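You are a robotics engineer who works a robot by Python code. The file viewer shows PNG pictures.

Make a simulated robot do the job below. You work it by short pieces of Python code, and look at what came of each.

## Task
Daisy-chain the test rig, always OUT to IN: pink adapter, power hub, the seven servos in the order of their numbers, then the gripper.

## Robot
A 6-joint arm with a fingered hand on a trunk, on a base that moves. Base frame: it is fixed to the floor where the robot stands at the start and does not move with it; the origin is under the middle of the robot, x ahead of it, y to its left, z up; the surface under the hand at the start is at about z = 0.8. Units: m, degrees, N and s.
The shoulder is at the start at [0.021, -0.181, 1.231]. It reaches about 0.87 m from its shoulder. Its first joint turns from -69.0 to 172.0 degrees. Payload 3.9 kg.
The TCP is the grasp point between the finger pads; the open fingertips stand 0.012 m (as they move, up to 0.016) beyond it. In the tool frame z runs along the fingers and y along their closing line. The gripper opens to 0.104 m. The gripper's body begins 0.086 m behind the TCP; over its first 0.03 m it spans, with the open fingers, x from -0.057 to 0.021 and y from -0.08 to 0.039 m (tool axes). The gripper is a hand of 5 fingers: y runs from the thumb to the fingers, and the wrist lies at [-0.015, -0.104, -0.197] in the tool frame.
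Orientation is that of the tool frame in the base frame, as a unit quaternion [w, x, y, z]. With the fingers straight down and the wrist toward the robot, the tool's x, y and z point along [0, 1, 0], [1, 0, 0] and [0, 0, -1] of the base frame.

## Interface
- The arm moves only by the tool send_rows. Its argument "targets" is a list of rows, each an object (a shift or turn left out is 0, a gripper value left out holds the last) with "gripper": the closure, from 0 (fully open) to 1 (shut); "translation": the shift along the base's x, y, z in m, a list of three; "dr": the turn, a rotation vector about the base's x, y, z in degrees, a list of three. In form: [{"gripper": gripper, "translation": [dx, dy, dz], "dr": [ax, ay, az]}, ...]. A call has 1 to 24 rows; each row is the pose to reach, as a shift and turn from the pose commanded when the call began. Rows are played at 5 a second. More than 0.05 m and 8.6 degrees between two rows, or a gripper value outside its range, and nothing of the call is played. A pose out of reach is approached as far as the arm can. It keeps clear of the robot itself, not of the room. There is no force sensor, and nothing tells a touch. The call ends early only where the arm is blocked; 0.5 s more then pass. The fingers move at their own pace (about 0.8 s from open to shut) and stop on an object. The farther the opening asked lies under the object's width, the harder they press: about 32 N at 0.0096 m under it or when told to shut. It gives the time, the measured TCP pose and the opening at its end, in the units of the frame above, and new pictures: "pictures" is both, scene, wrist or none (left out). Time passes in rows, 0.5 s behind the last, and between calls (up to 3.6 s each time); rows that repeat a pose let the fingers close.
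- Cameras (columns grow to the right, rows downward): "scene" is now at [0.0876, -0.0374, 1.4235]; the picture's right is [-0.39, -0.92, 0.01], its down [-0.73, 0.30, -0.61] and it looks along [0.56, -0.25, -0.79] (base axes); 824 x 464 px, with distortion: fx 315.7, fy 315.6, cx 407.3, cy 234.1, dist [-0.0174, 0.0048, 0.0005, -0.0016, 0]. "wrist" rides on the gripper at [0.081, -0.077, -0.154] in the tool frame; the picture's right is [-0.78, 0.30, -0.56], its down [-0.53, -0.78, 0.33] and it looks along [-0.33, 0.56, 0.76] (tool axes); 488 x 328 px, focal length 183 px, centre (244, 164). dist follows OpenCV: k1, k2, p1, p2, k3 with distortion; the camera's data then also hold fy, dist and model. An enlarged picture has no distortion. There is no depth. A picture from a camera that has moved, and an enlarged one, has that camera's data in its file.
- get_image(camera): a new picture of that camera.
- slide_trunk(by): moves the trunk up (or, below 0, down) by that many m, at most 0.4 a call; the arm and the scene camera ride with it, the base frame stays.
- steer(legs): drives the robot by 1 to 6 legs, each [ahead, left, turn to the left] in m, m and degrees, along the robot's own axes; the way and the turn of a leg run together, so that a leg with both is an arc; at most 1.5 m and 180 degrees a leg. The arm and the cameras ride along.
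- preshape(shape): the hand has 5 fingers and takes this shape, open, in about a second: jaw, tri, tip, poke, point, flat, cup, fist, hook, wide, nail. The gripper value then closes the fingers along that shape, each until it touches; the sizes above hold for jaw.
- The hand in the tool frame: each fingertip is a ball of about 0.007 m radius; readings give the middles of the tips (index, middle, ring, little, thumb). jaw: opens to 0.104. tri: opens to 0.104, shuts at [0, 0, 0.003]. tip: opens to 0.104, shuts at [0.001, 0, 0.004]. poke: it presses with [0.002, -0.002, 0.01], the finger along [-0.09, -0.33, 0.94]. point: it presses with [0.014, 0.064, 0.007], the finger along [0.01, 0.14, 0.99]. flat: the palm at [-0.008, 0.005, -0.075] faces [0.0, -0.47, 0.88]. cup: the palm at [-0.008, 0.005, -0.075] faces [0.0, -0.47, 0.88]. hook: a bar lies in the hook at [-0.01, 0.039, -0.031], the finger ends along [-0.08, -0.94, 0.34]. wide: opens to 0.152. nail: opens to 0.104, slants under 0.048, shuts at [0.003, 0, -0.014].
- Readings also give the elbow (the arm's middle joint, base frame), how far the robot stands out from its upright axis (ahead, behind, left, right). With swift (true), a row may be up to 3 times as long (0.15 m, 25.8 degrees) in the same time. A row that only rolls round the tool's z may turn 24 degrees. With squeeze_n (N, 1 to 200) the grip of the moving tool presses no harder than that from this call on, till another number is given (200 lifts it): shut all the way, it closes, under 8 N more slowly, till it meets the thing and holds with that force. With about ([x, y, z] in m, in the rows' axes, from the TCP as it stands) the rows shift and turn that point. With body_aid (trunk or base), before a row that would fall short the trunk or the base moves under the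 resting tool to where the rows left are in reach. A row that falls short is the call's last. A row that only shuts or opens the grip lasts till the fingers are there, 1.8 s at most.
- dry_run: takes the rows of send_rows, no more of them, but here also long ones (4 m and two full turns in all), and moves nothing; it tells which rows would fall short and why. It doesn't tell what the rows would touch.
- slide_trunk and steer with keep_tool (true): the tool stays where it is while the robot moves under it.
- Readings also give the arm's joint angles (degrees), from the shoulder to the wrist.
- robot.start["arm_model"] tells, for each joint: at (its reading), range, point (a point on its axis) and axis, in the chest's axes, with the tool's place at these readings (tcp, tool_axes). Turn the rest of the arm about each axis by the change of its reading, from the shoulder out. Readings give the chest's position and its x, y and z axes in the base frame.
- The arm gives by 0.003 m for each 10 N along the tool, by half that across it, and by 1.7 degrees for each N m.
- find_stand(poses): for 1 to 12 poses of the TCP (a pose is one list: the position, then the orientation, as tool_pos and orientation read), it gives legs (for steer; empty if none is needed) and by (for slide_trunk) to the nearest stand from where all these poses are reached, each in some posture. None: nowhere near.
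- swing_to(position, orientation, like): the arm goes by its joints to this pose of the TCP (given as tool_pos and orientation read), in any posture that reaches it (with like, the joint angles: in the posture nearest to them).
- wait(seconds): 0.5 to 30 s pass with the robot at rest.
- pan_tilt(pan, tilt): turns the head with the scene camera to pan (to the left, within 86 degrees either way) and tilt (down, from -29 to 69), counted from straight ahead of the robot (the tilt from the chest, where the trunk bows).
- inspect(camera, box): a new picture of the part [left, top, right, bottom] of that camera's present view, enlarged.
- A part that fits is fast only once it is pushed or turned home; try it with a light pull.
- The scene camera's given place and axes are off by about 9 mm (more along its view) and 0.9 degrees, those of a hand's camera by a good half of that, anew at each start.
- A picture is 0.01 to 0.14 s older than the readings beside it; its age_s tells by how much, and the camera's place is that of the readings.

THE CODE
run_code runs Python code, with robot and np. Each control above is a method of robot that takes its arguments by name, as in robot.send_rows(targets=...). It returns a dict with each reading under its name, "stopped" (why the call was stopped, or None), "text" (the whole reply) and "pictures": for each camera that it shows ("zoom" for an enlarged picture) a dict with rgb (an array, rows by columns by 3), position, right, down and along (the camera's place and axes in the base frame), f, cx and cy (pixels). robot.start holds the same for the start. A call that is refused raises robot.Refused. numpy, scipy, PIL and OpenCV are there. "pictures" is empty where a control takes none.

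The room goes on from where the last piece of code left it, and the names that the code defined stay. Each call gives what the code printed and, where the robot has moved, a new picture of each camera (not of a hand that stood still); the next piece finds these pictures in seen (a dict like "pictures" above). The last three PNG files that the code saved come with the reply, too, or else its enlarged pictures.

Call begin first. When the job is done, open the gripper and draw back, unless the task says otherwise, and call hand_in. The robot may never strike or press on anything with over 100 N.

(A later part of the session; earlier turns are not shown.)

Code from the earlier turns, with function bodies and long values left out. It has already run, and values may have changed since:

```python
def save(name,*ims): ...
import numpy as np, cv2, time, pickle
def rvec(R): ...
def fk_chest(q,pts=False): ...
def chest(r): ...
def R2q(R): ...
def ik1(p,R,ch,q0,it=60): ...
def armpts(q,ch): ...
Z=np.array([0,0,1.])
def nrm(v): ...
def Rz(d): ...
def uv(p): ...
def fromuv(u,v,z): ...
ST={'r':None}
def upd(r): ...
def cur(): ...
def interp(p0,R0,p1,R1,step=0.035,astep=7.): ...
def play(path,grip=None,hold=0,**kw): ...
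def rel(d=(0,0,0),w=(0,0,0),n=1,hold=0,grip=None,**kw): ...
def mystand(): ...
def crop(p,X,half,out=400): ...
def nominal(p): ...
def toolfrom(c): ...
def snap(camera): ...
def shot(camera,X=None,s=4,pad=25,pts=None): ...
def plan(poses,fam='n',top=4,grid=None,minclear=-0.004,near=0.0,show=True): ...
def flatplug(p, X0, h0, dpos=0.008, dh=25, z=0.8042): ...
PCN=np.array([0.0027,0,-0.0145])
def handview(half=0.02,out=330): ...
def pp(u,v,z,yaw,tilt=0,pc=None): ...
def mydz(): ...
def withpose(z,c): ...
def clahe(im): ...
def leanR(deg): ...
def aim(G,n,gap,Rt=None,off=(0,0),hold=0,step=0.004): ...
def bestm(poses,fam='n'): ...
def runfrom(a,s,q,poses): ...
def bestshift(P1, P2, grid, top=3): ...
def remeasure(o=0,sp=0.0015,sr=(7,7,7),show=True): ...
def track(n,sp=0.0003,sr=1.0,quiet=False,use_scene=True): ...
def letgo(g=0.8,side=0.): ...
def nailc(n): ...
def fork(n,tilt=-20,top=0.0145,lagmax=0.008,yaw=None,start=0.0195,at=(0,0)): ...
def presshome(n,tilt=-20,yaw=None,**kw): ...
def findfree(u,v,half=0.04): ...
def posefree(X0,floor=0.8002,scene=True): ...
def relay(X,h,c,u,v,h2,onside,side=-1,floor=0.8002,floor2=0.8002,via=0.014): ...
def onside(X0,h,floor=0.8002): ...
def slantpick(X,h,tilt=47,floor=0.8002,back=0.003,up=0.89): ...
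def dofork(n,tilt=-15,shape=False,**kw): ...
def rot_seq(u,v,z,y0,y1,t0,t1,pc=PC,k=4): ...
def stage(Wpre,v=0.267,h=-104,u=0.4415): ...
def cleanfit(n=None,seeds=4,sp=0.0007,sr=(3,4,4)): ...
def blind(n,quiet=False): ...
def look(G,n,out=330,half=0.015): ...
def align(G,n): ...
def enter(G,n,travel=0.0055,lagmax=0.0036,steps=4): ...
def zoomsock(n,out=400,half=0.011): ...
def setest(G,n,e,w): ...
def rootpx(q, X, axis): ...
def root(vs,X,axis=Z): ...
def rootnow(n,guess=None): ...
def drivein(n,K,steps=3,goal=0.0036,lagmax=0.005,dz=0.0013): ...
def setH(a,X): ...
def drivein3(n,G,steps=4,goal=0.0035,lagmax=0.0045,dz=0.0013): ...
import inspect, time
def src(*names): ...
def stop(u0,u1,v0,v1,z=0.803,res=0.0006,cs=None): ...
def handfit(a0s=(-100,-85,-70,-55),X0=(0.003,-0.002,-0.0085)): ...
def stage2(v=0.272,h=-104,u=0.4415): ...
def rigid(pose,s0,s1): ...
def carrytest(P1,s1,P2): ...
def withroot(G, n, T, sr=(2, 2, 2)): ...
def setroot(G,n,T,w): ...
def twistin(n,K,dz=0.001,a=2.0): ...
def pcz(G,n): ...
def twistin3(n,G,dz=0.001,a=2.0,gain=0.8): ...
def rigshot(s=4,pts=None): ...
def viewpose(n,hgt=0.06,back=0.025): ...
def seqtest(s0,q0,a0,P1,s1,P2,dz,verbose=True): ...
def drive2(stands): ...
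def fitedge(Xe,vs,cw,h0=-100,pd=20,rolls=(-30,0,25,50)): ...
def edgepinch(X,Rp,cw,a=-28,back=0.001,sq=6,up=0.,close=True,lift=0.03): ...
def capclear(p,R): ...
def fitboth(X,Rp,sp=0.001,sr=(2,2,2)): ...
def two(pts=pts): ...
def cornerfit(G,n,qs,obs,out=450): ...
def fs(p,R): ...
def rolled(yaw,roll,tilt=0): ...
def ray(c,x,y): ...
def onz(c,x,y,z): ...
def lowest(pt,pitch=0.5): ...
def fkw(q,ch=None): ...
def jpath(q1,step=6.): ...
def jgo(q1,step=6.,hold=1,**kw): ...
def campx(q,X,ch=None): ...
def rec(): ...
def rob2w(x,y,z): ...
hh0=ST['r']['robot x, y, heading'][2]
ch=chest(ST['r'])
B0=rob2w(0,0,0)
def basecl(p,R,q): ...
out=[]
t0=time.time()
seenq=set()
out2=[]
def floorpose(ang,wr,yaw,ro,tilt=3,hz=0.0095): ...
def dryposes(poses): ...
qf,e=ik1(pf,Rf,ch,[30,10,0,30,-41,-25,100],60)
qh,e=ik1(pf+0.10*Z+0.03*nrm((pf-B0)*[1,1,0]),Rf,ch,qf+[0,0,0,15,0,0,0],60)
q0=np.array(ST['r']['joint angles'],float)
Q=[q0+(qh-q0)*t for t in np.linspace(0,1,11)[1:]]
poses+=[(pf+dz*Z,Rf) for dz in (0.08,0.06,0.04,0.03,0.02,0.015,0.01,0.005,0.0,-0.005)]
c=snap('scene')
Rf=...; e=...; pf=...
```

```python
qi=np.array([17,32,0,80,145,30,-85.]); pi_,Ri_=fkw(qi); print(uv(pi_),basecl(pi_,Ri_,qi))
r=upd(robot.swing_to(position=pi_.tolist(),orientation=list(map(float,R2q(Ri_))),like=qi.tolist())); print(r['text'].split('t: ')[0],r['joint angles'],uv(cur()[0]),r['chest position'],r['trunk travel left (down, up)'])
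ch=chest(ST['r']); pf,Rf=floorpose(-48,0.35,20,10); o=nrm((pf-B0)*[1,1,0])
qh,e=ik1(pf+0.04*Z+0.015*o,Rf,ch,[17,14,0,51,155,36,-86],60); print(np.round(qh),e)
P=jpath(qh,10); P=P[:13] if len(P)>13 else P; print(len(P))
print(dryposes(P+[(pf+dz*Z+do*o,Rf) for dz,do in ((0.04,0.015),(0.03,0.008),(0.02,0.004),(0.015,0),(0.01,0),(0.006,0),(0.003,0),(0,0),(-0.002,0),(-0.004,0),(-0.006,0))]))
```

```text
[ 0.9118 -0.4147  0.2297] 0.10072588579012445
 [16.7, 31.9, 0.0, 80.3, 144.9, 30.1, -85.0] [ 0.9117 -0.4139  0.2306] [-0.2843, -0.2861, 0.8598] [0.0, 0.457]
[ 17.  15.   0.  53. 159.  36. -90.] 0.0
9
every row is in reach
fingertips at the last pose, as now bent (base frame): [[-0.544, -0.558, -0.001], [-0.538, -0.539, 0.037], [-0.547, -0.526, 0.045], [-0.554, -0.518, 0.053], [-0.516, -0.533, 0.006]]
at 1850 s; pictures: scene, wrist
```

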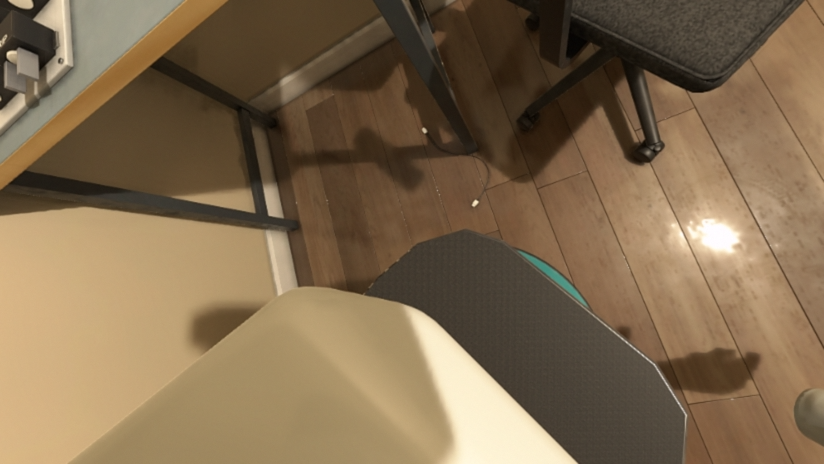

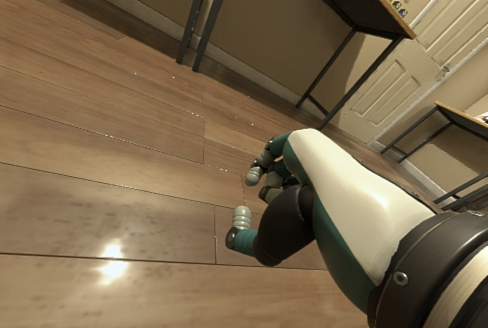

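```python
r=jgo(qh,8); print(np.round((cur()[0]-pf)*1000,1))
r=play([(pf+dz*Z+do*o,Rf) for dz,do in ((0.03,0.008),(0.02,0.004),(0.012,0))],hold=2); 
def tips(): p,R=cur(); f=np.array(ST['r']['fingertips']); return np.round([(p+R@f[0])[2]*1000,(p+R@f[4])[2]*1000],1)
print(r['joint angles'],np.round((cur()[0]-pf)*1000,1),tips(),r['chest position'])
for dz in (0.008,0.005,0.003,0.001):
    r=play([(pf+dz*Z,Rf)],hold=1); print(dz,r['joint angles'],np.round((cur()[0]-pf)*1000,1),tips(),np.round(np.degrees(rvec(cur()[1]@Rf.T)),1),r['chest position'][2],r['text'].split('t: ')[0])
save('a.png',handview(0.04,500))
```

```text
J [16.3, 15.3, 0.0, 53.7, 159.2, 35.5, -89.5] tcp [ 0.642 -0.426  0.034] 
[ -8.2 -10.4  38.1]
[22.8, 12.7, 0.0, 40.1, 150.3, 29.6, -82.8] [-1.2 -3.1 11.4] [17.2 24.1] [-0.283, -0.2856, 0.8602]
0.008 [23.4, 12.2, 0.0, 38.7, 148.6, 29.0, -81.4] [0.8 1.7 9.7] [15.5 22.4] [0.2 0.1 0. ] 0.8602 
0.005 [26.2, 12.0, 0.0, 33.4, 145.7, 26.8, -78.7] [-0.8 -1.5  4.8] [10.6 17.5] [0.2 0.1 0. ] 0.8602 
0.003 [26.6, 11.8, 0.0, 32.4, 143.8, 25.8, -76.6] [-0.9 -0.   3. ] [ 8.9 15.7] [-0.4 -0.1 -0. ] 0.8602 
0.001 [28.3, 11.5, 0.0, 29.5, 142.6, 25.4, -75.9] [-0.1 -0.4  1.6] [ 8.9 14.3] [0.2 0.2 0. ] 0.8603
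at 1856 s; pictures: scene, wrist, a.png
```

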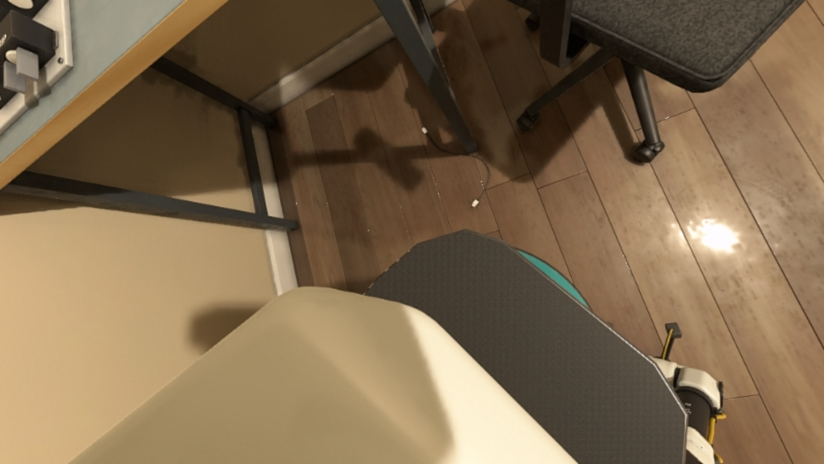

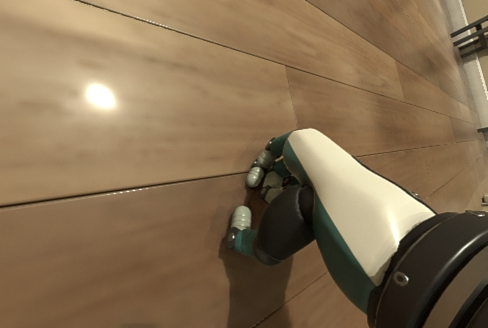

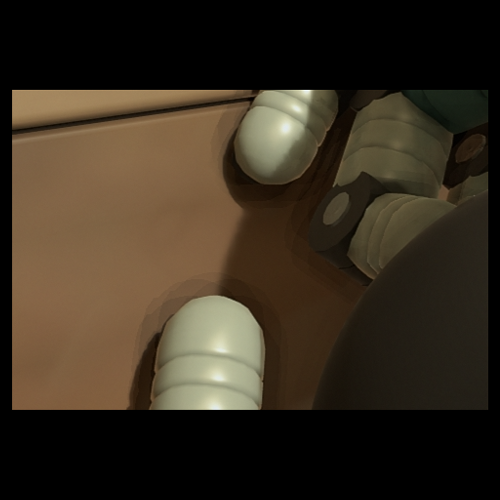

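```python
r=play([(pf+dz*Z+do*o,Rf) for dz,do in ((0.012,0),(0.025,0.005),(0.04,0.015))],hold=1); print(r['joint angles'])
for wr,ro in ((0.345,7),(0.335,7),(0.335,4),(0.325,4),(0.325,1)):
    p2,R2=floorpose(-48,wr,25,ro,hz=0.009); print(wr,ro,np.round(ik1(p2,R2,ch,[28,11,0,30,142,25,-76],60)[0]),dryposes([(p2+dz*Z,R2) for dz in (0.03,0.02,0.01,0.005,0,-0.002,-0.004)]).split('\n')[0][:220])
FP=dict(ang=-48,wr=0.338,yaw=25,ro=6)
def standfor(Xp,hd):
    p2,R2=floorpose(**FP); x,y,hh=ST['r']['robot x, y, heading']; loc=Rz(-hh)@(p2+R2@PCN-[x,y,0]); hn=hd-FP['yaw']; b=uv(Xp-Rz(hn)@loc); return float(b[0]),float(b[1]),hn
print(standfor(fromuv(0.333,0.129,0),102))
```

```text
[16.3, 15.2, 0.0, 53.9, 159.3, 35.8, -89.7]
0.345 7 [ 32.  10.   0.  23. 125.  23. -65.] every row is in reach
0.335 7 [ 29.  10.   0.  28. 128.  24. -67.] every row is in reach
0.335 4 [ 34.   8.   0.  20. 113.  25. -53.] would fall short: row 6, 7 (row 6: the arm is stretched; short by 0.003 m and 0.0 degrees; no clear posture reaches the last pose from here; with body_aid the robot looks for a place from which the rows are in reach)
0.325 4 [ 31.   8.   0.  23. 114.  26. -55.] would fall short: row 1, 2, 3, 4, 5, 6, 7 (row 1: the arm would meet the robot's body; short by 0.005 m and 2.0 degrees; no clear posture reaches the last pose from here; with body_aid the robot looks for a place from wh
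0.325 1 [ 34.   7.   0.  17. 104.  27. -44.] would fall short: row 2, 3, 4, 5, 6, 7 (row 2: the arm would meet the robot's body; short by 0.013 m and 3.0 degrees; no clear posture reaches the last pose from here; with body_aid the robot looks for a place from which
(0.5885647379732878, -0.20587205610803663, 77)
at 1858 s; pictures: scene, wrist
```

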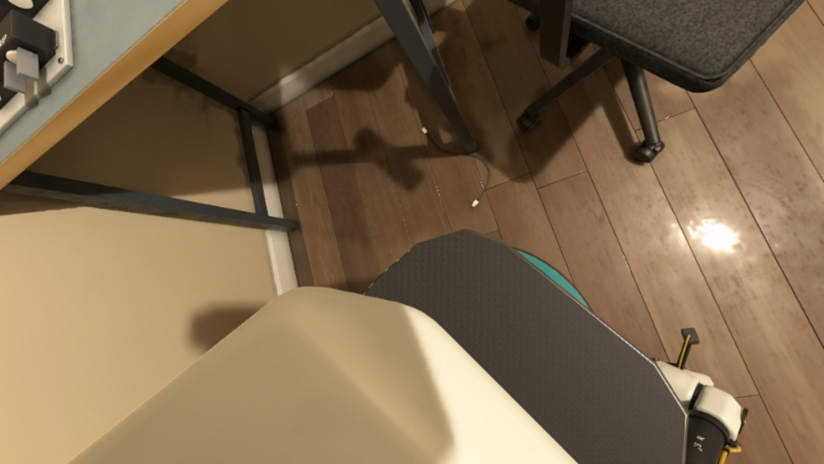

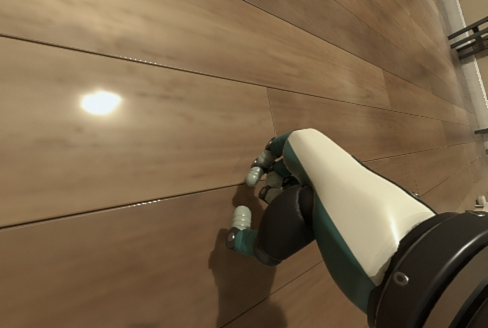

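```python
for FPt in (dict(ang=-45,wr=0.338,yaw=45,ro=7),dict(ang=-42,wr=0.338,yaw=45,ro=7),dict(ang=-45,wr=0.345,yaw=45,ro=7),dict(ang=-45,wr=0.332,yaw=45,ro=7),dict(ang=-45,wr=0.338,yaw=38,ro=7)):
    FP=FPt; p2,R2=floorpose(**FP,hz=0.009); o=nrm((p2-B0)*[1,1,0]); p1,R1=cur()
    print(FP,np.round(ik1(p2,R2,ch,[28,11,0,30,132,20,-86],60)[0]),np.round(standfor(fromuv(0.333,0.129,0),102),3),dryposes(interp(p1,R1,p2+0.035*Z+0.012*o,R2,0.02,7)+[(p2+dz*Z,R2) for dz in (0.02,0.01,0.005,0,-0.002,-0.004)]).split('\n')[0][:160])
```

```text
{'ang': -45, 'wr': 0.338, 'yaw': 45, 'ro': 7} [ 30.   8.   0.  29. 118.  17. -77.] [ 0.502 -0.255 57.   ] would fall short: row 9, 10 (row 9: the arm would meet the robot's body; short by 0.003 m and 0.0 degrees; no clear posture reaches the last pose from here; wit
{'ang': -42, 'wr': 0.338, 'yaw': 45, 'ro': 7} [ 32.   7.   0.  27. 117.  19. -76.] [ 0.518 -0.247 57.   ] would fall short: row 7, 8, 9, 10 (row 7: the arm would meet the robot's body; short by 0.005 m and 0.0 degrees; no clear posture reaches the last pose from her
{'ang': -45, 'wr': 0.345, 'yaw': 45, 'ro': 7} [ 32.   8.   0.  26. 116.  17. -74.] [ 0.504 -0.261 57.   ] every row is in reach
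{'ang': -45, 'wr': 0.332, 'yaw': 45, 'ro': 7} [ 29.   8.   0.  31. 120.  18. -78.] [ 0.499 -0.249 57.   ] would fall short: row 6, 7, 8, 9, 10 (row 6: the arm would meet the robot's body; short by 0.012 m and 0.0 degrees; no clear posture reaches the last pose from 
{'ang': -45, 'wr': 0.338, 'yaw': 38, 'ro': 7} [ 31.   8.   0.  28. 121.  20. -73.] [ 0.539 -0.236 64.   ] every row is in reach
at 1858 s; pictures: scene, wrist
```

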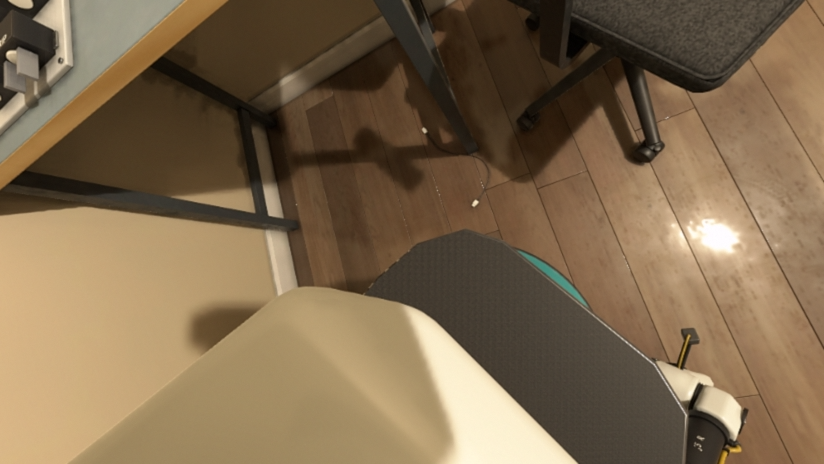

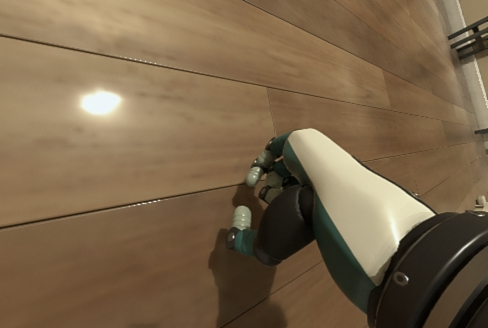

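```python
FP=dict(ang=-50,wr=0.344,yaw=38,ro=7); p2,R2=floorpose(**FP,hz=0.009); o=nrm((p2-B0)*[1,1,0]); p1,R1=cur()
print(dryposes(interp(p1,R1,p2+0.04*Z+0.015*o,R2,0.02,7)+[(p2+dz*Z,R2) for dz in (0.02,0.01,0.005,0,-0.002,-0.004)]).split('\n')[0][:160])
r=play(interp(p1,R1,p2+0.04*Z+0.015*o,R2,0.02,7),hold=1); print(r['joint angles'],tips())
st=standfor(fromuv(0.333,0.129,0),102); print(st)
def steer_to(u,v,hd,turnfirst=True):
    x,y,h0=ST['r']['robot x, y, heading']; d=fromuv(u,v,0)-[x,y,0]; dh=(hd-h0+180)%360-180; legs=[]
    l=Rz(-(hd if turnfirst else h0))@d
    if np.linalg.norm(d)>0.002: legs.append([float(l[0]),float(l[1]),0.])
    if abs(dh)>0.7: legs.insert(0 if turnfirst else len(legs),[0.,0.,float(dh)])
    if not legs: return ST['r']
    r=upd(robot.steer(legs=legs)); print(r['text'].split('t: ')[0],mystand()); return r
r=steer_to(st[0]+0.01,st[1]-0.01,st[2]); print(r['joint angles'],uv(cur()[0]),tips())
r=upd(robot.pan_tilt(pan=-60,tilt=55))
```

```text
every row is in reach
[15.9, 15.0, 0.0, 53.6, 151.4, 26.2, -99.0] [44.3 49.4]
(0.515050533188199, -0.25528160611450784, 64)
 (0.525, -0.257, 65.8)
[15.9, 15.0, 0.0, 53.7, 151.5, 26.4, -99.1] [0.3213 0.1382 0.0343] [45.6 50.7]
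at 1869 s; pictures: scene, wrist
```

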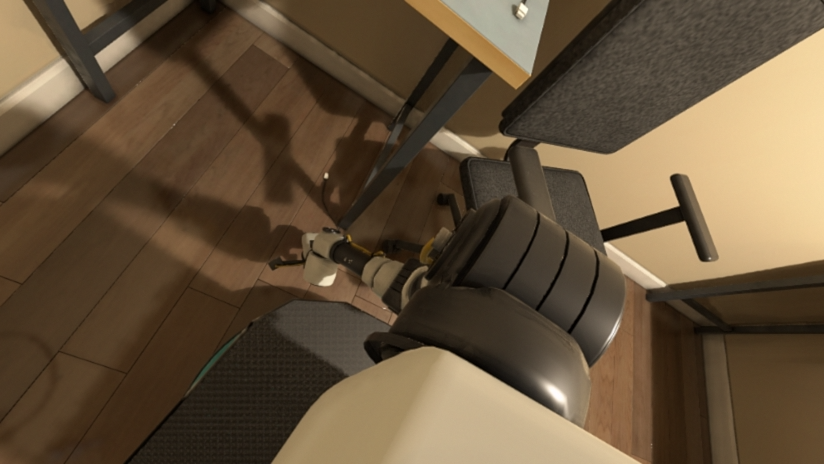

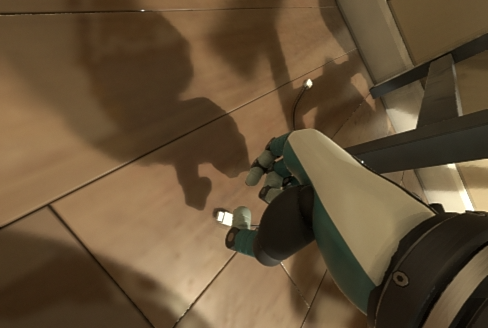

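```python
def locfloor(X0,h0,dpos=0.012,dh=25,zf=0.0048):
    c=nominal(snap('wrist')); zz=withpose(shot('wrist',np.array([X0[0],X0[1],zf]),s=6,pad=5),c); X,h,im=flatplug(zz,X0,h0,dpos,dh,zf); return X,h,im,c
c=nominal(snap('wrist')); X0=fromuv(*onz(c,226,218,0.006)); print(uv(X0))
X,h,im,c=locfloor(X0,102); save('a.png',im,clahe(crop(withpose(shot('wrist',X,s=6,pad=5),c),X,0.02,300)['rgb']))
B0=rob2w(0,0,0); ch=chest(ST['r']); p2,R2=floorpose(**FP,hz=0.009); print('plug - pinch',np.round(uv(X-(p2+R2@PCN))*1000,1),'yaw',h-(mystand()[2]+FP['yaw']), 'cam-vs-reading',np.round(uv(toolfrom(c)[0]-cur()[0])*1000,1))
```

```text
[0.3336 0.1325 0.006 ]
plug [336.2 128.5   4.8] heading 112.0 {'n': 83, 'vis': 106, 'inl': 59, 'med': 0.25}
plug - pinch [ 5.2  7.  -4.2] yaw 8.229777700664172 cam-vs-reading [ 0.6  0.7 -0.3]
at 1869 s; pictures: a.png
```

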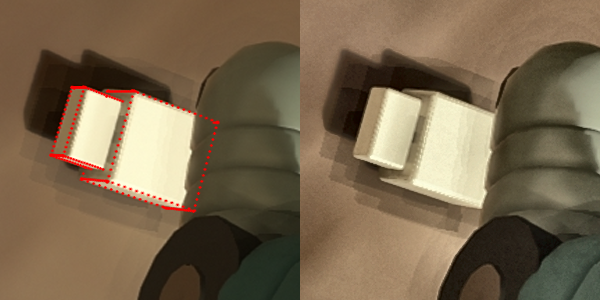

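```python
def floorgrasp(X,h,ro=8,dyaw=-3,hz=0.0095):
    Rg=rolled(h+dyaw,ro,3); return np.array([X[0],X[1],hz])-Rg@PCN,Rg
pg,Rg=floorgrasp(X,h); p1,R1=cur(); o=nrm((pg-B0)*[1,1,0])
path=interp(p1,R1,pg+0.025*Z+0.004*o,Rg,0.012,4)+[(pg+0.014*Z,Rg)]
print(dryposes(path+[(pg+dz*Z,Rg) for dz in (0.006,0,-0.002,-0.004)]).split('\n')[0][:200],np.round(ik1(pg,Rg,ch,[28,11,0,30,132,20,-86],60)[0]))
r=play(path,hold=2); print(r['joint angles'],tips(),r['text'].split('t: ')[0])
X,h,im,c=locfloor(X,h,0.005,8); save('a.png',im,handview(0.03,300))
```

```text
every row is in reach [ 28.  11.   0.  27. 119.  14. -74.]
[19.9, 13.4, 0.0, 41.9, 140.8, 17.8, -92.9] [18.7 24.4] 
plug [334.4 127.6   4.8] heading 110.5 {'n': 80, 'vis': 106, 'inl': 60, 'med': 0.34}
at 1870 s; pictures: scene, wrist, a.png
```

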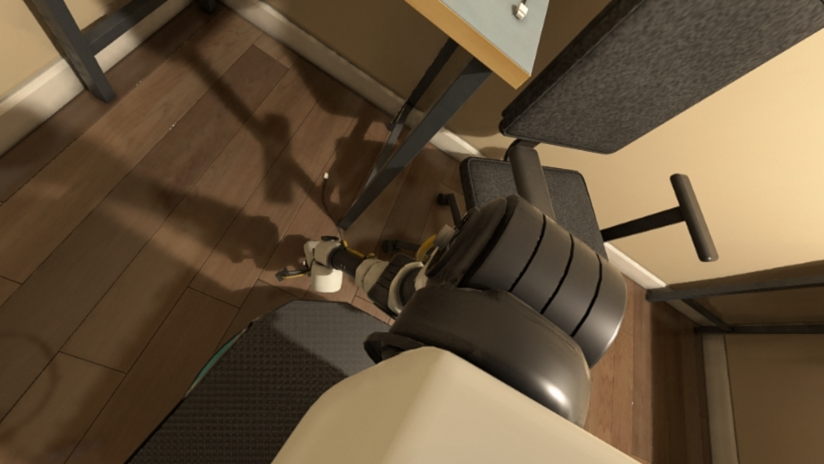

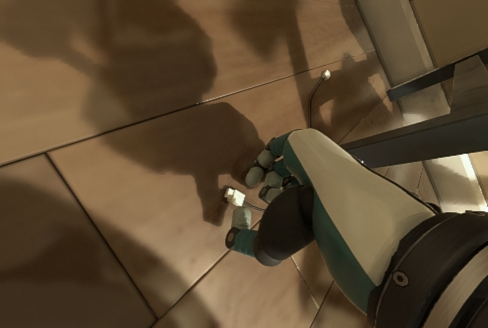

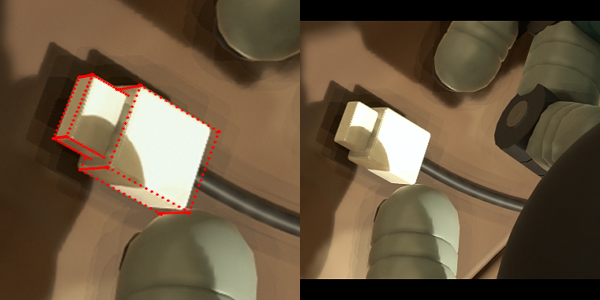

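```python
pg,Rg=floorgrasp(X,h,hz=0.0095); p,R=toolfrom(c); off=cur()[0]-p
r=play([(pg+off+0.007*Z,Rg),(pg+off+0.002*Z,Rg),(pg+off-0.001*Z,Rg)],hold=2); print(r['joint angles'],tips(),np.round(uv(cur()[0]-pg-off)*1000,1),r['text'].split('t: ')[0])
X2,h2,im,c=locfloor(X,h,0.004,8); p,R=toolfrom(c); f=np.array(ST['r']['fingertips']); print('plug in tool',np.round(R.T@(X2-p)*1000,1),f[0],f[4]); save('a.png',im,handview(0.025,400))
```

```text
[26.6, 11.8, 0.0, 30.4, 125.9, 15.2, -78.5] [ 7.2 11.4] [-0.3  1.6 -0.7] 
plug [335.9 127.1   4.8] heading 112.7 {'n': 77, 'vis': 106, 'inl': 43, 'med': 0.48}
plug in tool [ 3.5 -0.8 -8.8] [ 0.0037  0.0173 -0.0152] [ 0.0023 -0.0188 -0.0144]
at 1871 s; pictures: scene, wrist, a.png
```

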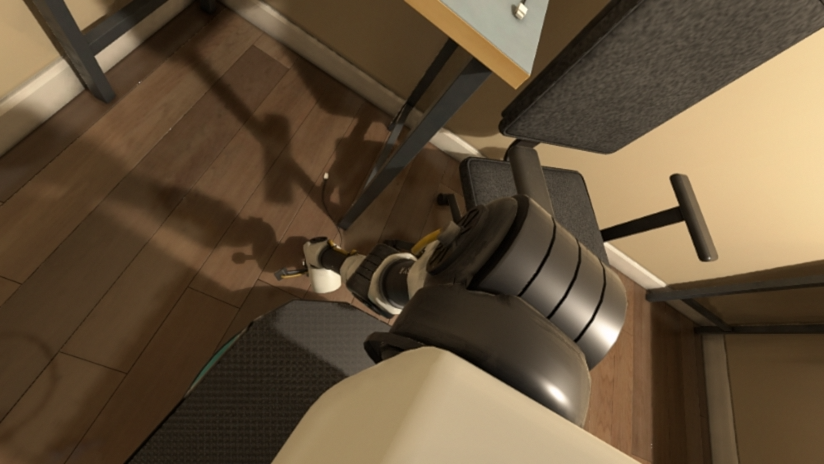

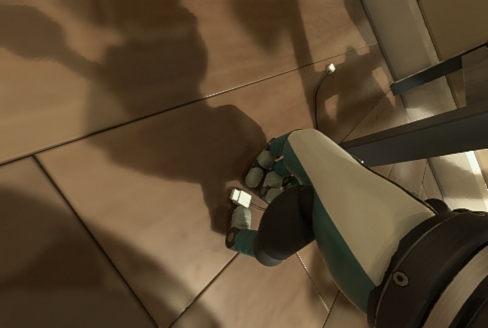

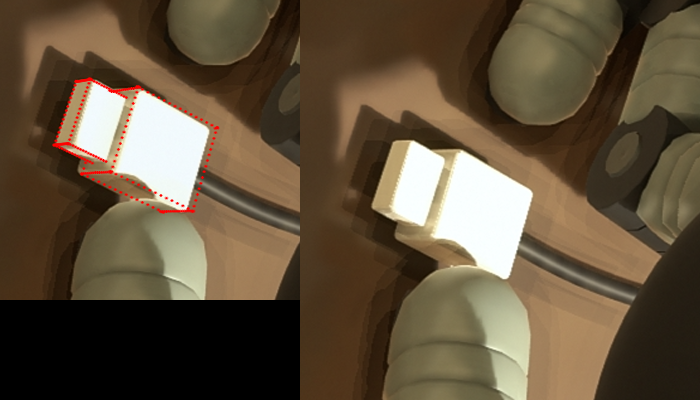

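```python
r=rel(0.0015*Rg[:,0]-0.001*Z,n=1,hold=1); print(tips())
r=rel(grip=1.0,hold=4,squeeze_n=5); a=handview(0.025,400); print(r['grip_width'],tips())
r=rel(0.024*Z+0.004*o,n=3,hold=2); print(r['grip_width'],r['fingertips'][0],r['fingertips'][4],r['joint angles']); save('a.png',a,handview(0.025,400))
```

```text
[ 7.4 11.7]
0.0111 [ 8.6 12.7]
0.0093 [0.0036, 0.0114, -0.0139] [0.0021, -0.0121, -0.016] [18.1, 14.4, 0.0, 46.3, 148.4, 20.2, -98.7]
at 1876 s; pictures: scene, wrist, a.png
```

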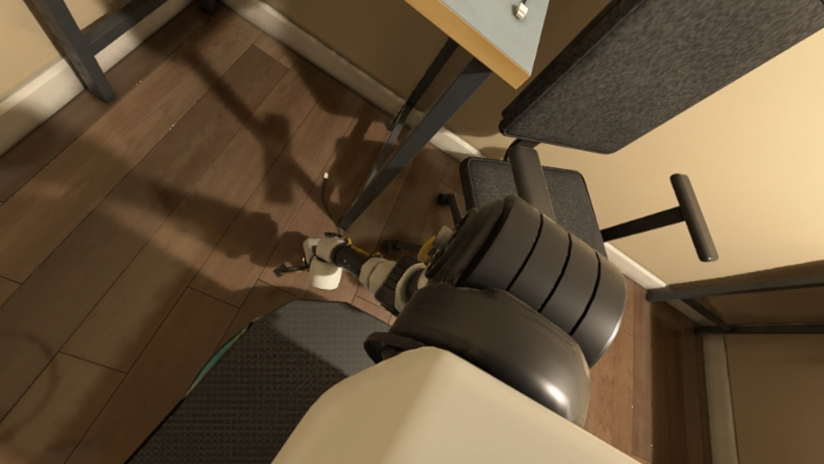

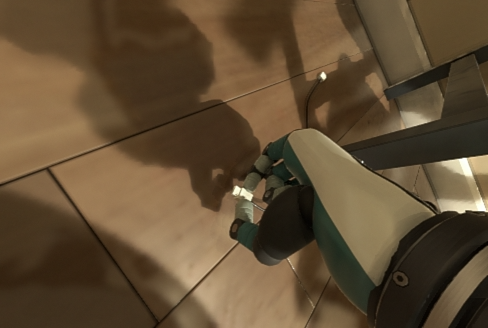

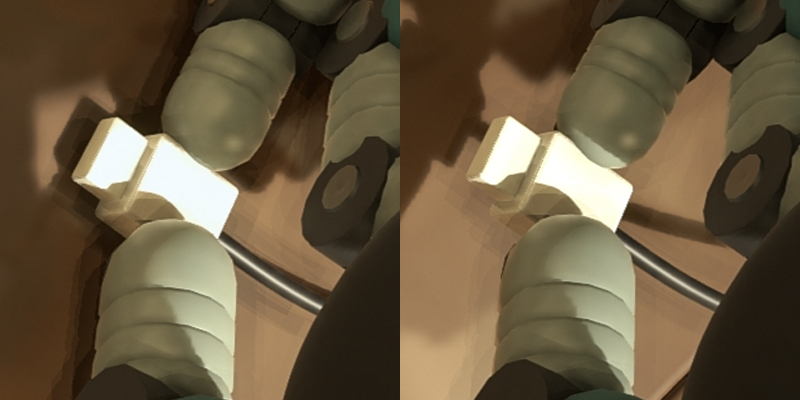

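```python
r=jgo([16,19,0,58,150,24,-99],6); print(r['grip_width'])
s=mystand(); r=steer_to(s[0]-0.18,s[1]-0.03,s[2]); print(r['grip_width'],uv(cur()[0]))
r=upd(robot.pan_tilt(pan=-55,tilt=50)); save('a.png',handview(0.025,400))
```

```text
J [15.7, 19.0, 0.0, 58.8, 150.3, 24.6, -99.5] tcp [0.284 0.191 0.063] 
0.0093
 (0.338, -0.282, 65.4)
0.0093 [0.109  0.1614 0.0617]
at 1880 s; pictures: scene, wrist, a.png
```

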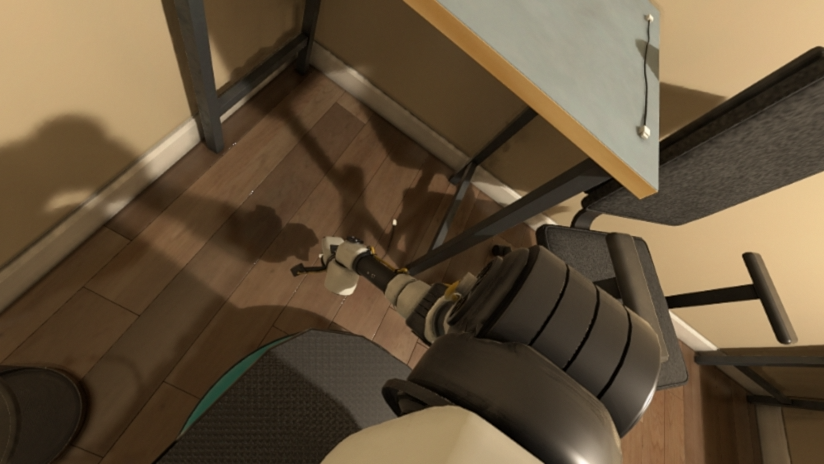

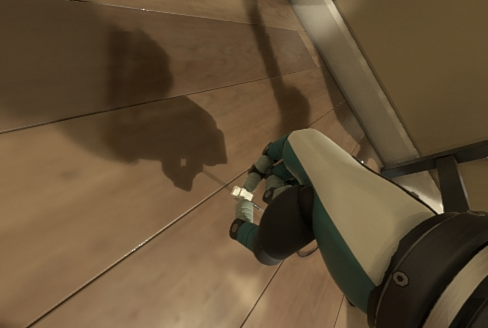

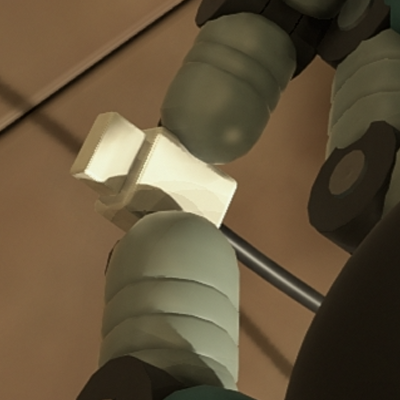

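```python
r=upd(robot.steer(legs=[[0,0,28]])); print(r['stopped'],mystand(),uv(cur()[0]),r['grip_width'])
B0=rob2w(0,0,0); ch=chest(ST['r']); hh=mystand()[2]
def hdesc(R): return 'yaw %.0f zdir %s ydir z %.2f xdir z %.2f'%(np.degrees(np.arctan2(R[1,0],R[0,0]))-hh,np.round(Rz(-hh)@R[:,2],2),R[2,1],R[2,0])
q0=np.array(ST['r']['joint angles'],float); print(hdesc(cur()[1]))
for yaw,tilt,ro in ((60,0,15),(60,-20,15),(80,-20,10),(40,-20,20),(90,0,0)):
    p_=rob2w(0.55*np.cos(np.radians(-45)),0.55*np.sin(np.radians(-45)),0.24); R_=rolled(hh+yaw,ro,tilt); res=[]
    for q5,q7 in ((-30,80),(30,20),(80,-20)):
        q,e=ik1(p_,R_,ch,[15,30,0,85,q5,-40,q7],60)
        if e<1e-3: res.append(np.round(q).astype(int).tolist())
    print(yaw,tilt,ro,res[:2],round(basecl(p_,R_,np.array(res[0],float)),3) if res else None)
```

```text
None (0.34, -0.282, 93.7) [-0.073  -0.0011  0.0627] 0.0085
yaw 43 zdir [-0.02 -0.01 -1.  ] ydir z -0.01 xdir z -0.02
60 0 15 [[6, 26, 0, 98, 10, -55, 41], [6, 26, 0, 98, 10, -55, 41]] 0.06
60 -20 15 [[0, 37, 0, 96, 40, -35, 35], [0, 37, 0, 96, 40, -35, 35]] 0.112
80 -20 10 [[2, 41, 0, 94, 60, -34, 4], [2, 41, 0, 94, 60, -34, 4]] 0.132
40 -20 20 [[0, 34, 0, 97, 28, -39, 60], [0, 34, 0, 97, 28, -39, 60]] 0.098
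90 0 0 [[-2, 31, 0, 99, 22, -27, 10], [-2, 31, 0, 98, 22, -27, 10]] 0.082
at 1882 s; pictures: scene, wrist
```

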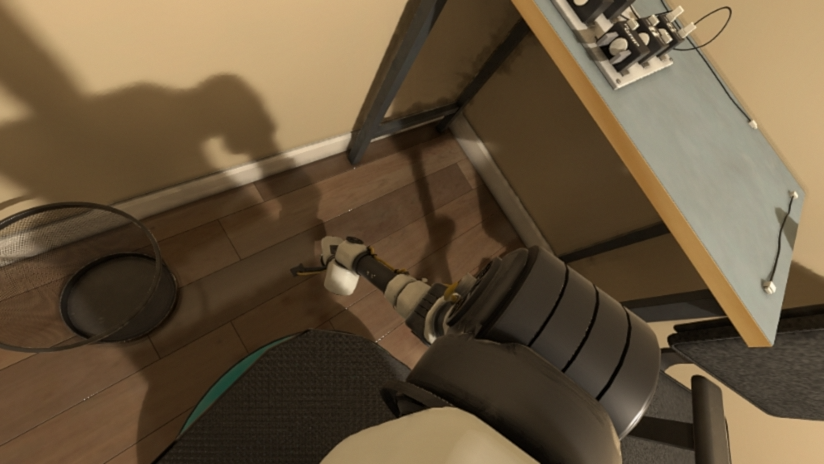

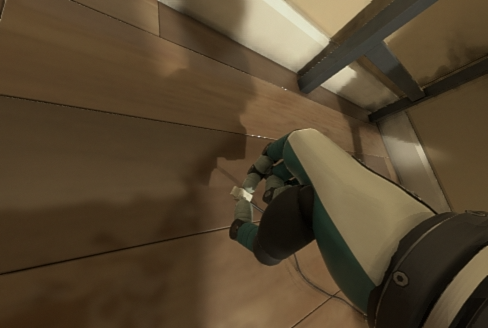

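```python
qa=np.array([8,27,0,78,150,25,-99.]); qb=np.array([0,39,0,94,60,-32,4.])
for q1,q2 in ((q0,qa),(qa,qb)):
    for t in np.linspace(0,1,6)[1:]:
        q=q1+(q2-q1)*t; p,R=fkw(q); print(np.round(q).astype(int),np.round(uv(p),2),round(basecl(p,R,q),3),hdesc(R),'elbow',np.round(uv(armpts(q,ch)[2]),2))
```

```text
[ 14  21   0  63 150  25 -99] [-0.09  0.    0.08] 0.039 yaw 45 zdir [ 0.02 -0.03 -1.  ] ydir z 0.03 xdir z -0.01 elbow [ 0.19 -0.01  0.53]
[ 13  22   0  66 150  25 -99] [-0.1   0.01  0.1 ] 0.046 yaw 46 zdir [ 0.05 -0.05 -1.  ] ydir z 0.07 xdir z 0.00 elbow [ 0.19 -0.    0.54]
[ 11  24   0  70 150  25 -99] [-0.11  0.01  0.11] 0.052 yaw 48 zdir [ 0.09 -0.07 -0.99] ydir z 0.11 xdir z 0.01 elbow [0.19 0.01 0.55]
[ 10  25   0  74 150  25 -99] [-0.13  0.02  0.13] 0.059 yaw 50 zdir [ 0.13 -0.08 -0.99] ydir z 0.15 xdir z 0.02 elbow [0.2  0.01 0.55]
[  8  27   0  78 150  25 -99] [-0.14  0.02  0.15] 0.066 yaw 52 zdir [ 0.16 -0.09 -0.98] ydir z 0.18 xdir z 0.03 elbow [0.2  0.02 0.56]
[  6  29   0  81 132  14 -78] [-0.17  0.    0.18] 0.078 yaw 62 zdir [ 0.37  0.   -0.93] ydir z 0.32 xdir z 0.19 elbow [0.2  0.04 0.57]
[  5  32   0  84 114   2 -58] [-0.18 -0.02  0.21] 0.089 yaw 73 zdir [ 0.42  0.18 -0.89] ydir z 0.34 xdir z 0.32 elbow [0.21 0.05 0.57]
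[  3  34   0  88  96  -9 -37] [-0.17 -0.04  0.22] 0.1 yaw 81 zdir [ 0.32  0.34 -0.88] ydir z 0.25 xdir z 0.40 elbow [0.21 0.06 0.58]
[  2  37   0  91  78 -21 -17] [-0.14 -0.04  0.23] 0.111 yaw 83 zdir [ 0.12  0.42 -0.9 ] ydir z 0.06 xdir z 0.43 elbow [0.21 0.07 0.59]
[  0  39   0  94  60 -32   4] [-0.11 -0.01  0.23] 0.122 yaw 78 zdir [-0.1   0.39 -0.92] ydir z -0.16 xdir z 0.37 elbow [0.21 0.09 0.6 ]
at 1882 s; pictures: none, as the robot has not moved
```

```python
r=jgo(qa,6); print(r['grip_width'])
p_,R_=fkw(qb); r=upd(robot.swing_to(position=p_.tolist(),orientation=list(map(float,R2q(R_))),like=qb.tolist())); print(r['text'].split('t: ')[0],r['joint angles'],uv(cur()[0]),r['grip_width'])
r=upd(robot.pan_tilt(pan=-45,tilt=50)); save('a.png',handview(0.025,400))
```

```text
J [8.2, 27.1, 0.0, 77.8, 150.4, 25.0, -99.2] tcp [-0.138  0.019  0.148] 
0.0082
Traceback (most recent call last):
  File "code402", line 2, in <module>
    p_,R_=fkw(qb); r=upd(robot.swing_to(position=p_.tolist(),orientation=list(map(float,R2q(R_))),like=qb.tolist())); print(r['text'].split('t: ')[0],r['joint angles'],uv(cur()[0]),r['grip_width'])
                         ~~~~~~~~~~~~~~^^^^^^^^^^^^^^^^^^^^^^^^^^^^^^^^^^^^^^^^^^^^^^^^^^^^^^^^^^^^^^^^^^^^^^^^^^^^
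Refused: it found no way there; nothing moved
at 1884 s; pictures: scene, wrist
```

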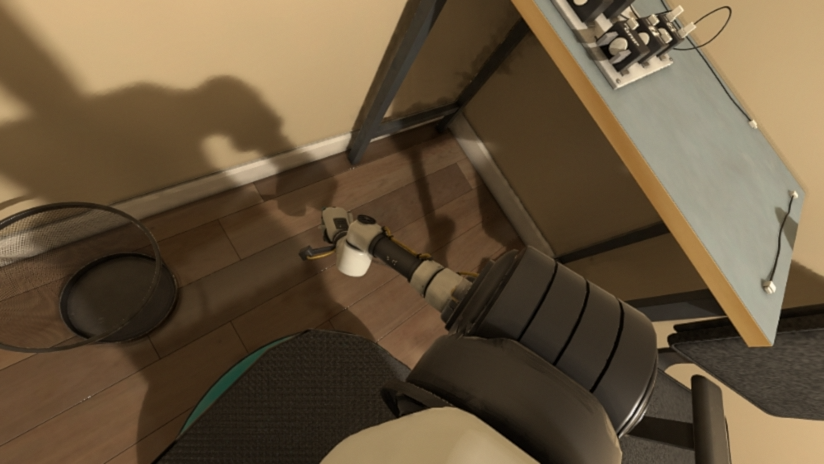

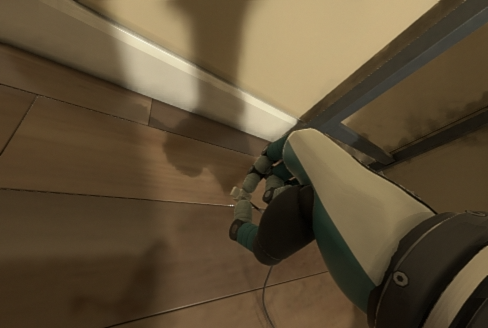

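```python
def jac(q):
    pp_,RR,P,A=fk_chest(np.array(q,float),True); J=np.r_[np.cross(A,pp_-P).T,0.3*A.T]; return np.linalg.det(J)*1e4,np.linalg.svd(J,compute_uv=False)[-1]
q0=np.array(ST['r']['joint angles'],float)
for t in np.linspace(0,1,11): q=q0+(qb-q0)*t; print(np.round(q).astype(int),np.round(jac(q),3))
P=jpath(qb,5); print(len(P)); print(dryposes(P[:24]))
```

```text
[  8  27   0  78 150  25 -99] [4.789 0.069]
[  7  28   0  79 141  19 -89] [3.919 0.053]
[  7  29   0  81 132  14 -79] [2.982 0.038]
[  6  31   0  83 123   8 -68] [1.984 0.024]
[  5  32   0  84 114   2 -58] [0.944 0.011]
[  4  33   0  86 105  -4 -48] [-0.106  0.001]
[  3  34   0  88  96  -9 -37] [-1.127  0.014]
[  2  35   0  89  87 -15 -27] [-2.072  0.026]
[  2  37   0  91  78 -21 -17] [-2.9    0.039]
[  1  38   0  92  69 -26  -6] [-3.575  0.051]
[  0  39   0  94  60 -32   4] [-4.074  0.065]
21
every row is in reach
fingertips at the last pose, as now bent (base frame): [[0.013, 0.127, 0.241], [0.04, 0.118, 0.278], [0.058, 0.114, 0.278], [0.071, 0.112, 0.278], [0.014, 0.104, 0.245]]
at 1884 s; pictures: scene, wrist
```

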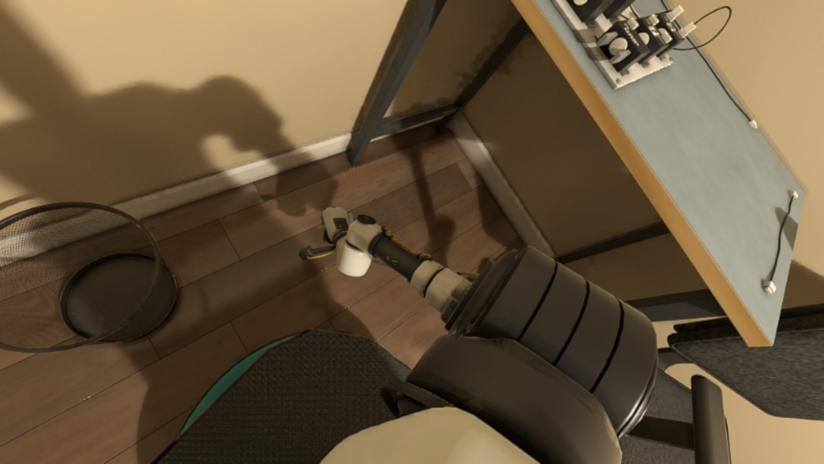

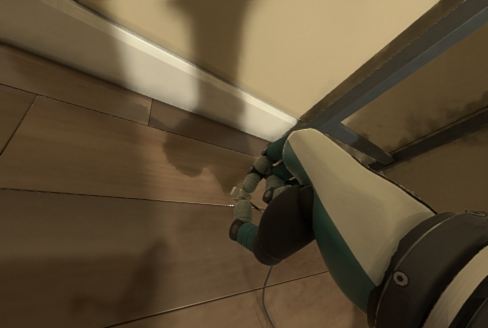

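```python
r=jgo(qb,5); print(r['grip_width']); save('a.png',handview(0.025,400))
```

```text
J [-0.2, 38.8, 0.0, 94.4, 59.5, -31.7, 4.5] tcp [-0.114 -0.011  0.228] 
0.0071
at 1889 s; pictures: scene, wrist, a.png
```

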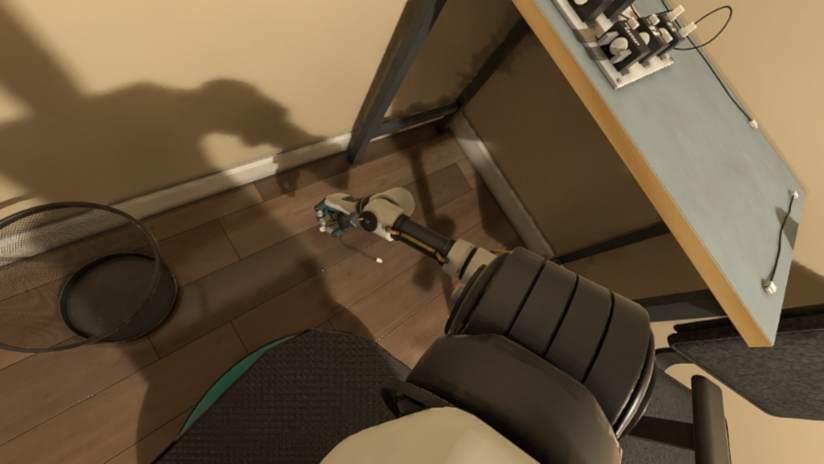

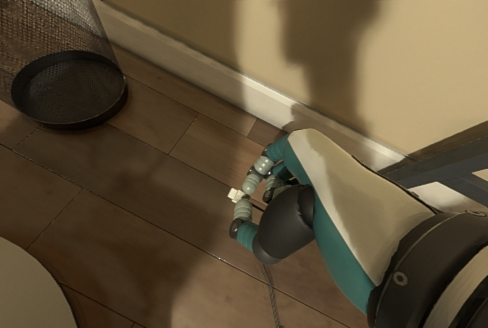

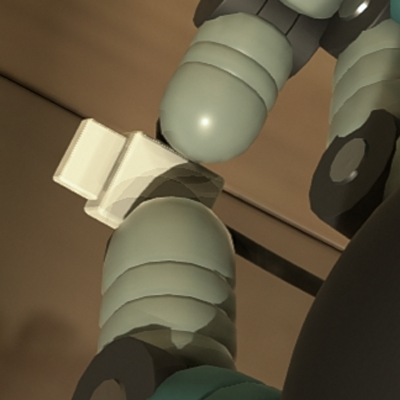

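```python
save('a.png',handfit((70,85,100,115),X0=(0.005,-0.001,-0.008))); print(ST['r']['fingertips'])
```

```text
{'n': 69, 'vis': 80, 'inl': 51, 'med': 0.33} [0.54, 0.52, 0.5, 0.42]
in tool [ 5.2 -1.3 -9. ] a 79.7 yaw 2.9 roll 21.4 | tips in plug frame [-2.2 11.  -0.8] [-3.2 -7.2 -9.5] w 0.0071
[[0.0034, 0.0085, -0.0142], [-0.0079, -0.0012, -0.0568], [-0.0248, -0.005, -0.0643], [-0.0371, -0.0062, -0.0689], [0.0036, -0.0116, -0.0156]]
at 1889 s; pictures: a.png
```

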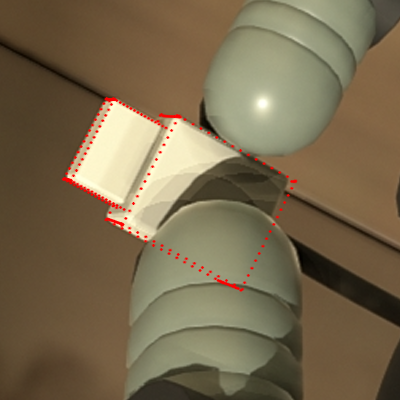

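```python
ims=[]
for by in (0.2,0.2):
    r=upd(robot.slide_trunk(by=by)); print(r['text'].split('t: ')[0],r['joint angles'],uv(cur()[0]),r['grip_width'],r['trunk travel left (down, up)']); ims.append(handview(0.025,400))
    if r['grip_width']<0.002: break
r=upd(robot.pan_tilt(pan=-45,tilt=58)); save('a.png',*ims)
```

```text
[2.2, 28.6, 0.0, 71.6, 59.5, -40.4, -10.3] [-0.1152 -0.0103  0.4275] 0.0071 [-0.2, 0.257]
 [3.7, 25.6, 0.0, 59.2, 59.6, -42.0, -16.4] [-0.1145 -0.0113  0.6282] 0.0071 [-0.4, 0.057]
at 1896 s; pictures: scene, wrist, a.png
```

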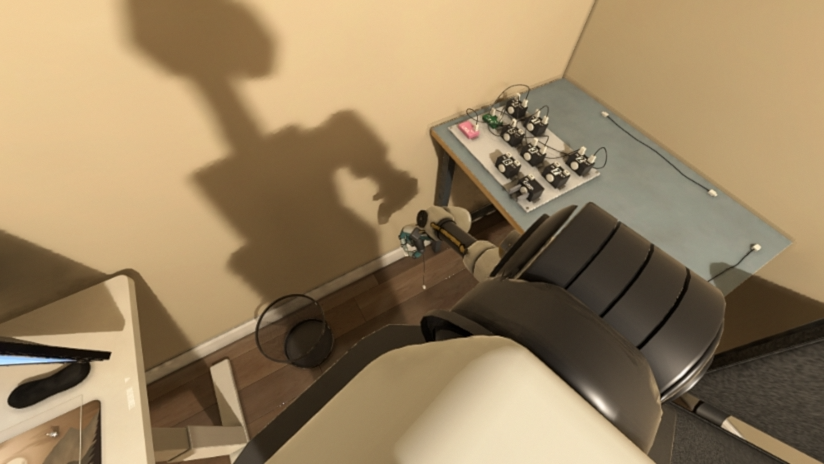

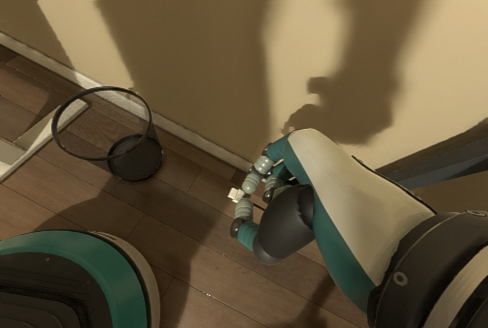

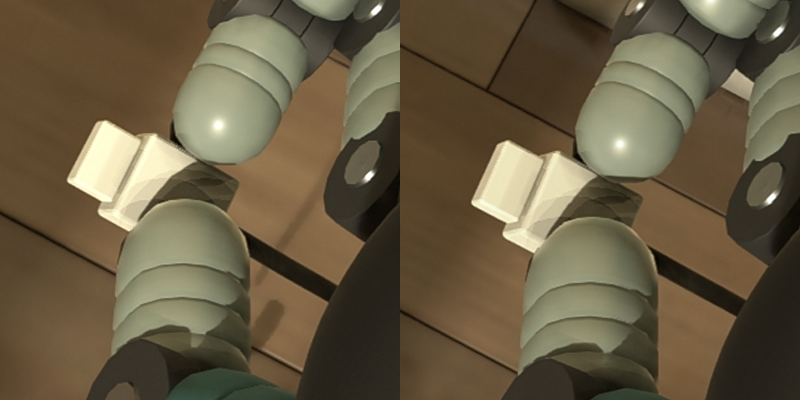

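```python
r=upd(robot.slide_trunk(by=0.04)); print(r['joint angles'],mydz(),r['grip_width'])
ch=chest(ST['r']); B0=rob2w(0,0,0); hh=mystand()[2]; q0=np.array(ST['r']['joint angles'],float)
for q in ([40,25,0,110,60,-42,-16],[25,60,0,115,60,-50,0],[5,90,0,120,60,-45,20],[0,105,0,120,55,-40,30],[-10,115,0,120,60,-40,40],[10,100,0,110,60,-50,20]):
    p,R=fkw(q); d=Rz(-hh)@(p-B0); print(q,np.round(d,2),'r %.2f ang %.0f'%(np.hypot(*d[:2]),np.degrees(np.arctan2(d[1],d[0]))),hdesc(R))
out=plan([pp(0.2,0.45,1.24,130,-10),pp(0.15,0.64,1.2,140,-10)],top=4); out=plan([pp(0.2,0.45,1.24,90,-30),pp(0.15,0.64,1.2,100,-20)],top=4); out=plan([pp(0.2,0.45,1.24,130,20),pp(0.15,0.64,1.2,140,20)],top=4)
```

```text
[3.4, 25.6, 0.0, 59.2, 59.4, -42.2, -16.2] 0.10277227722772267 0.0073
[40, 25, 0, 110, 60, -42, -16] [ 0.62 -0.21  1.38] r 0.66 ang -19 yaw -239 zdir [ 0.82  0.47 -0.34] ydir z 0.94 xdir z -0.05
[25, 60, 0, 115, 60, -50, 0] [ 0.56 -0.37  1.29] r 0.67 ang -34 yaw -251 zdir [ 0.64  0.06 -0.77] ydir z 0.61 xdir z -0.19
[5, 90, 0, 120, 60, -45, 20] [ 0.51 -0.42  1.24] r 0.66 ang -40 yaw -256 zdir [ 0.38 -0.18 -0.91] ydir z 0.31 xdir z -0.28
[0, 105, 0, 120, 55, -40, 30] [ 0.51 -0.43  1.29] r 0.67 ang -40 yaw -258 zdir [ 0.38 -0.33 -0.86] ydir z 0.27 xdir z -0.43
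[-10, 115, 0, 120, 60, -40, 40] [ 0.49 -0.43  1.23] r 0.65 ang -41 yaw -260 zdir [ 0.16 -0.33 -0.93] ydir z 0.10 xdir z -0.36
[10, 100, 0, 110, 60, -50, 20] [ 0.5  -0.53  1.34] r 0.73 ang -47 yaw -270 zdir [ 0.33 -0.42 -0.84] ydir z 0.30 xdir z -0.45
feasible 21
   (22, (0.32, -0.12, 40.0, 0.1), [[30, 63, 0, 121, 70, -93, 34], [72, 33, 0, 45, 39, -92, -25]], (0.114, 'palm-bwall'))
   (18, (0.2, -0.12, 30.0, 0.1), [[14, 91, 0, 120, 93, -63, 25], [73, 32, 0, 43, 42, -96, -33]], (0.114, 'palm-bwall'))
   (16, (0.24, -0.12, 30.0, 0.1), [[34, 55, 0, 119, 71, -98, 25], [77, 28, 0, 37, 38, -92, -33]], (0.114, 'palm-bwall'))
   (14, (0.24, -0.08, 30.0, 0.1), [[28, 65, 0, 128, 77, -90, 33], [63, 30, 0, 64, 46, -100, -20]], (0.114, 'palm-bwall'))
feasible 36
   (23, (0.16, -0.16, 20.0, 0.1), [[30, 53, 0, 118, 59, -89, 56], [75, 22, 0, 39, 28, -79, 1]], (0.127, 'palm-bwall'))
   (21, (0.24, -0.16, 30.0, 0.1), [[23, 63, 0, 123, 58, -82, 70], [68, 27, 0, 51, 28, -82, 10]], (0.127, 'palm-bwall'))
   (16, (0.16, -0.12, 20.0, 0.1), [[20, 67, 0, 127, 65, -78, 67], [62, 24, 0, 63, 31, -89, 10]], (0.127, 'palm-bwall'))
   (16, (0.0, -0.04, 0.0, 0.1), [[21, 71, 0, 127, 83, -72, 50], [60, 17, 0, 72, 38, -98, 2]], (0.127, 'palm-bwall'))
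feasible 35
   (20, (0.24, -0.2, 40.0, 0.1), [[24, 68, 0, 119, 50, -94, 14], [68, 36, 0, 48, 23, -79, -42]], (0.151, 'palm-bwall'))
   (18, (0.28, -0.12, 50.0, -0.08), [[41, 115, 0, 124, 92, -87, 31], [0, 128, 0, 83, 113, -50, -6]], (0.151, 'palm-bwall'))
   (18, (0.16, -0.16, 30.0, 0.1), [[21, 71, 0, 126, 56, -90, 14], [61, 33, 0, 64, 28, -87, -41]], (0.151, 'palm-bwall'))
   (13, (0.24, -0.2, 50.0, -0.08), [[49, 96, 0, 111, 78, -101, 14], [-21, 133, 0, 48, 144, -53, -38]], (0.151, 'palm-bwall'))
at 1900 s; pictures: scene, wrist
```

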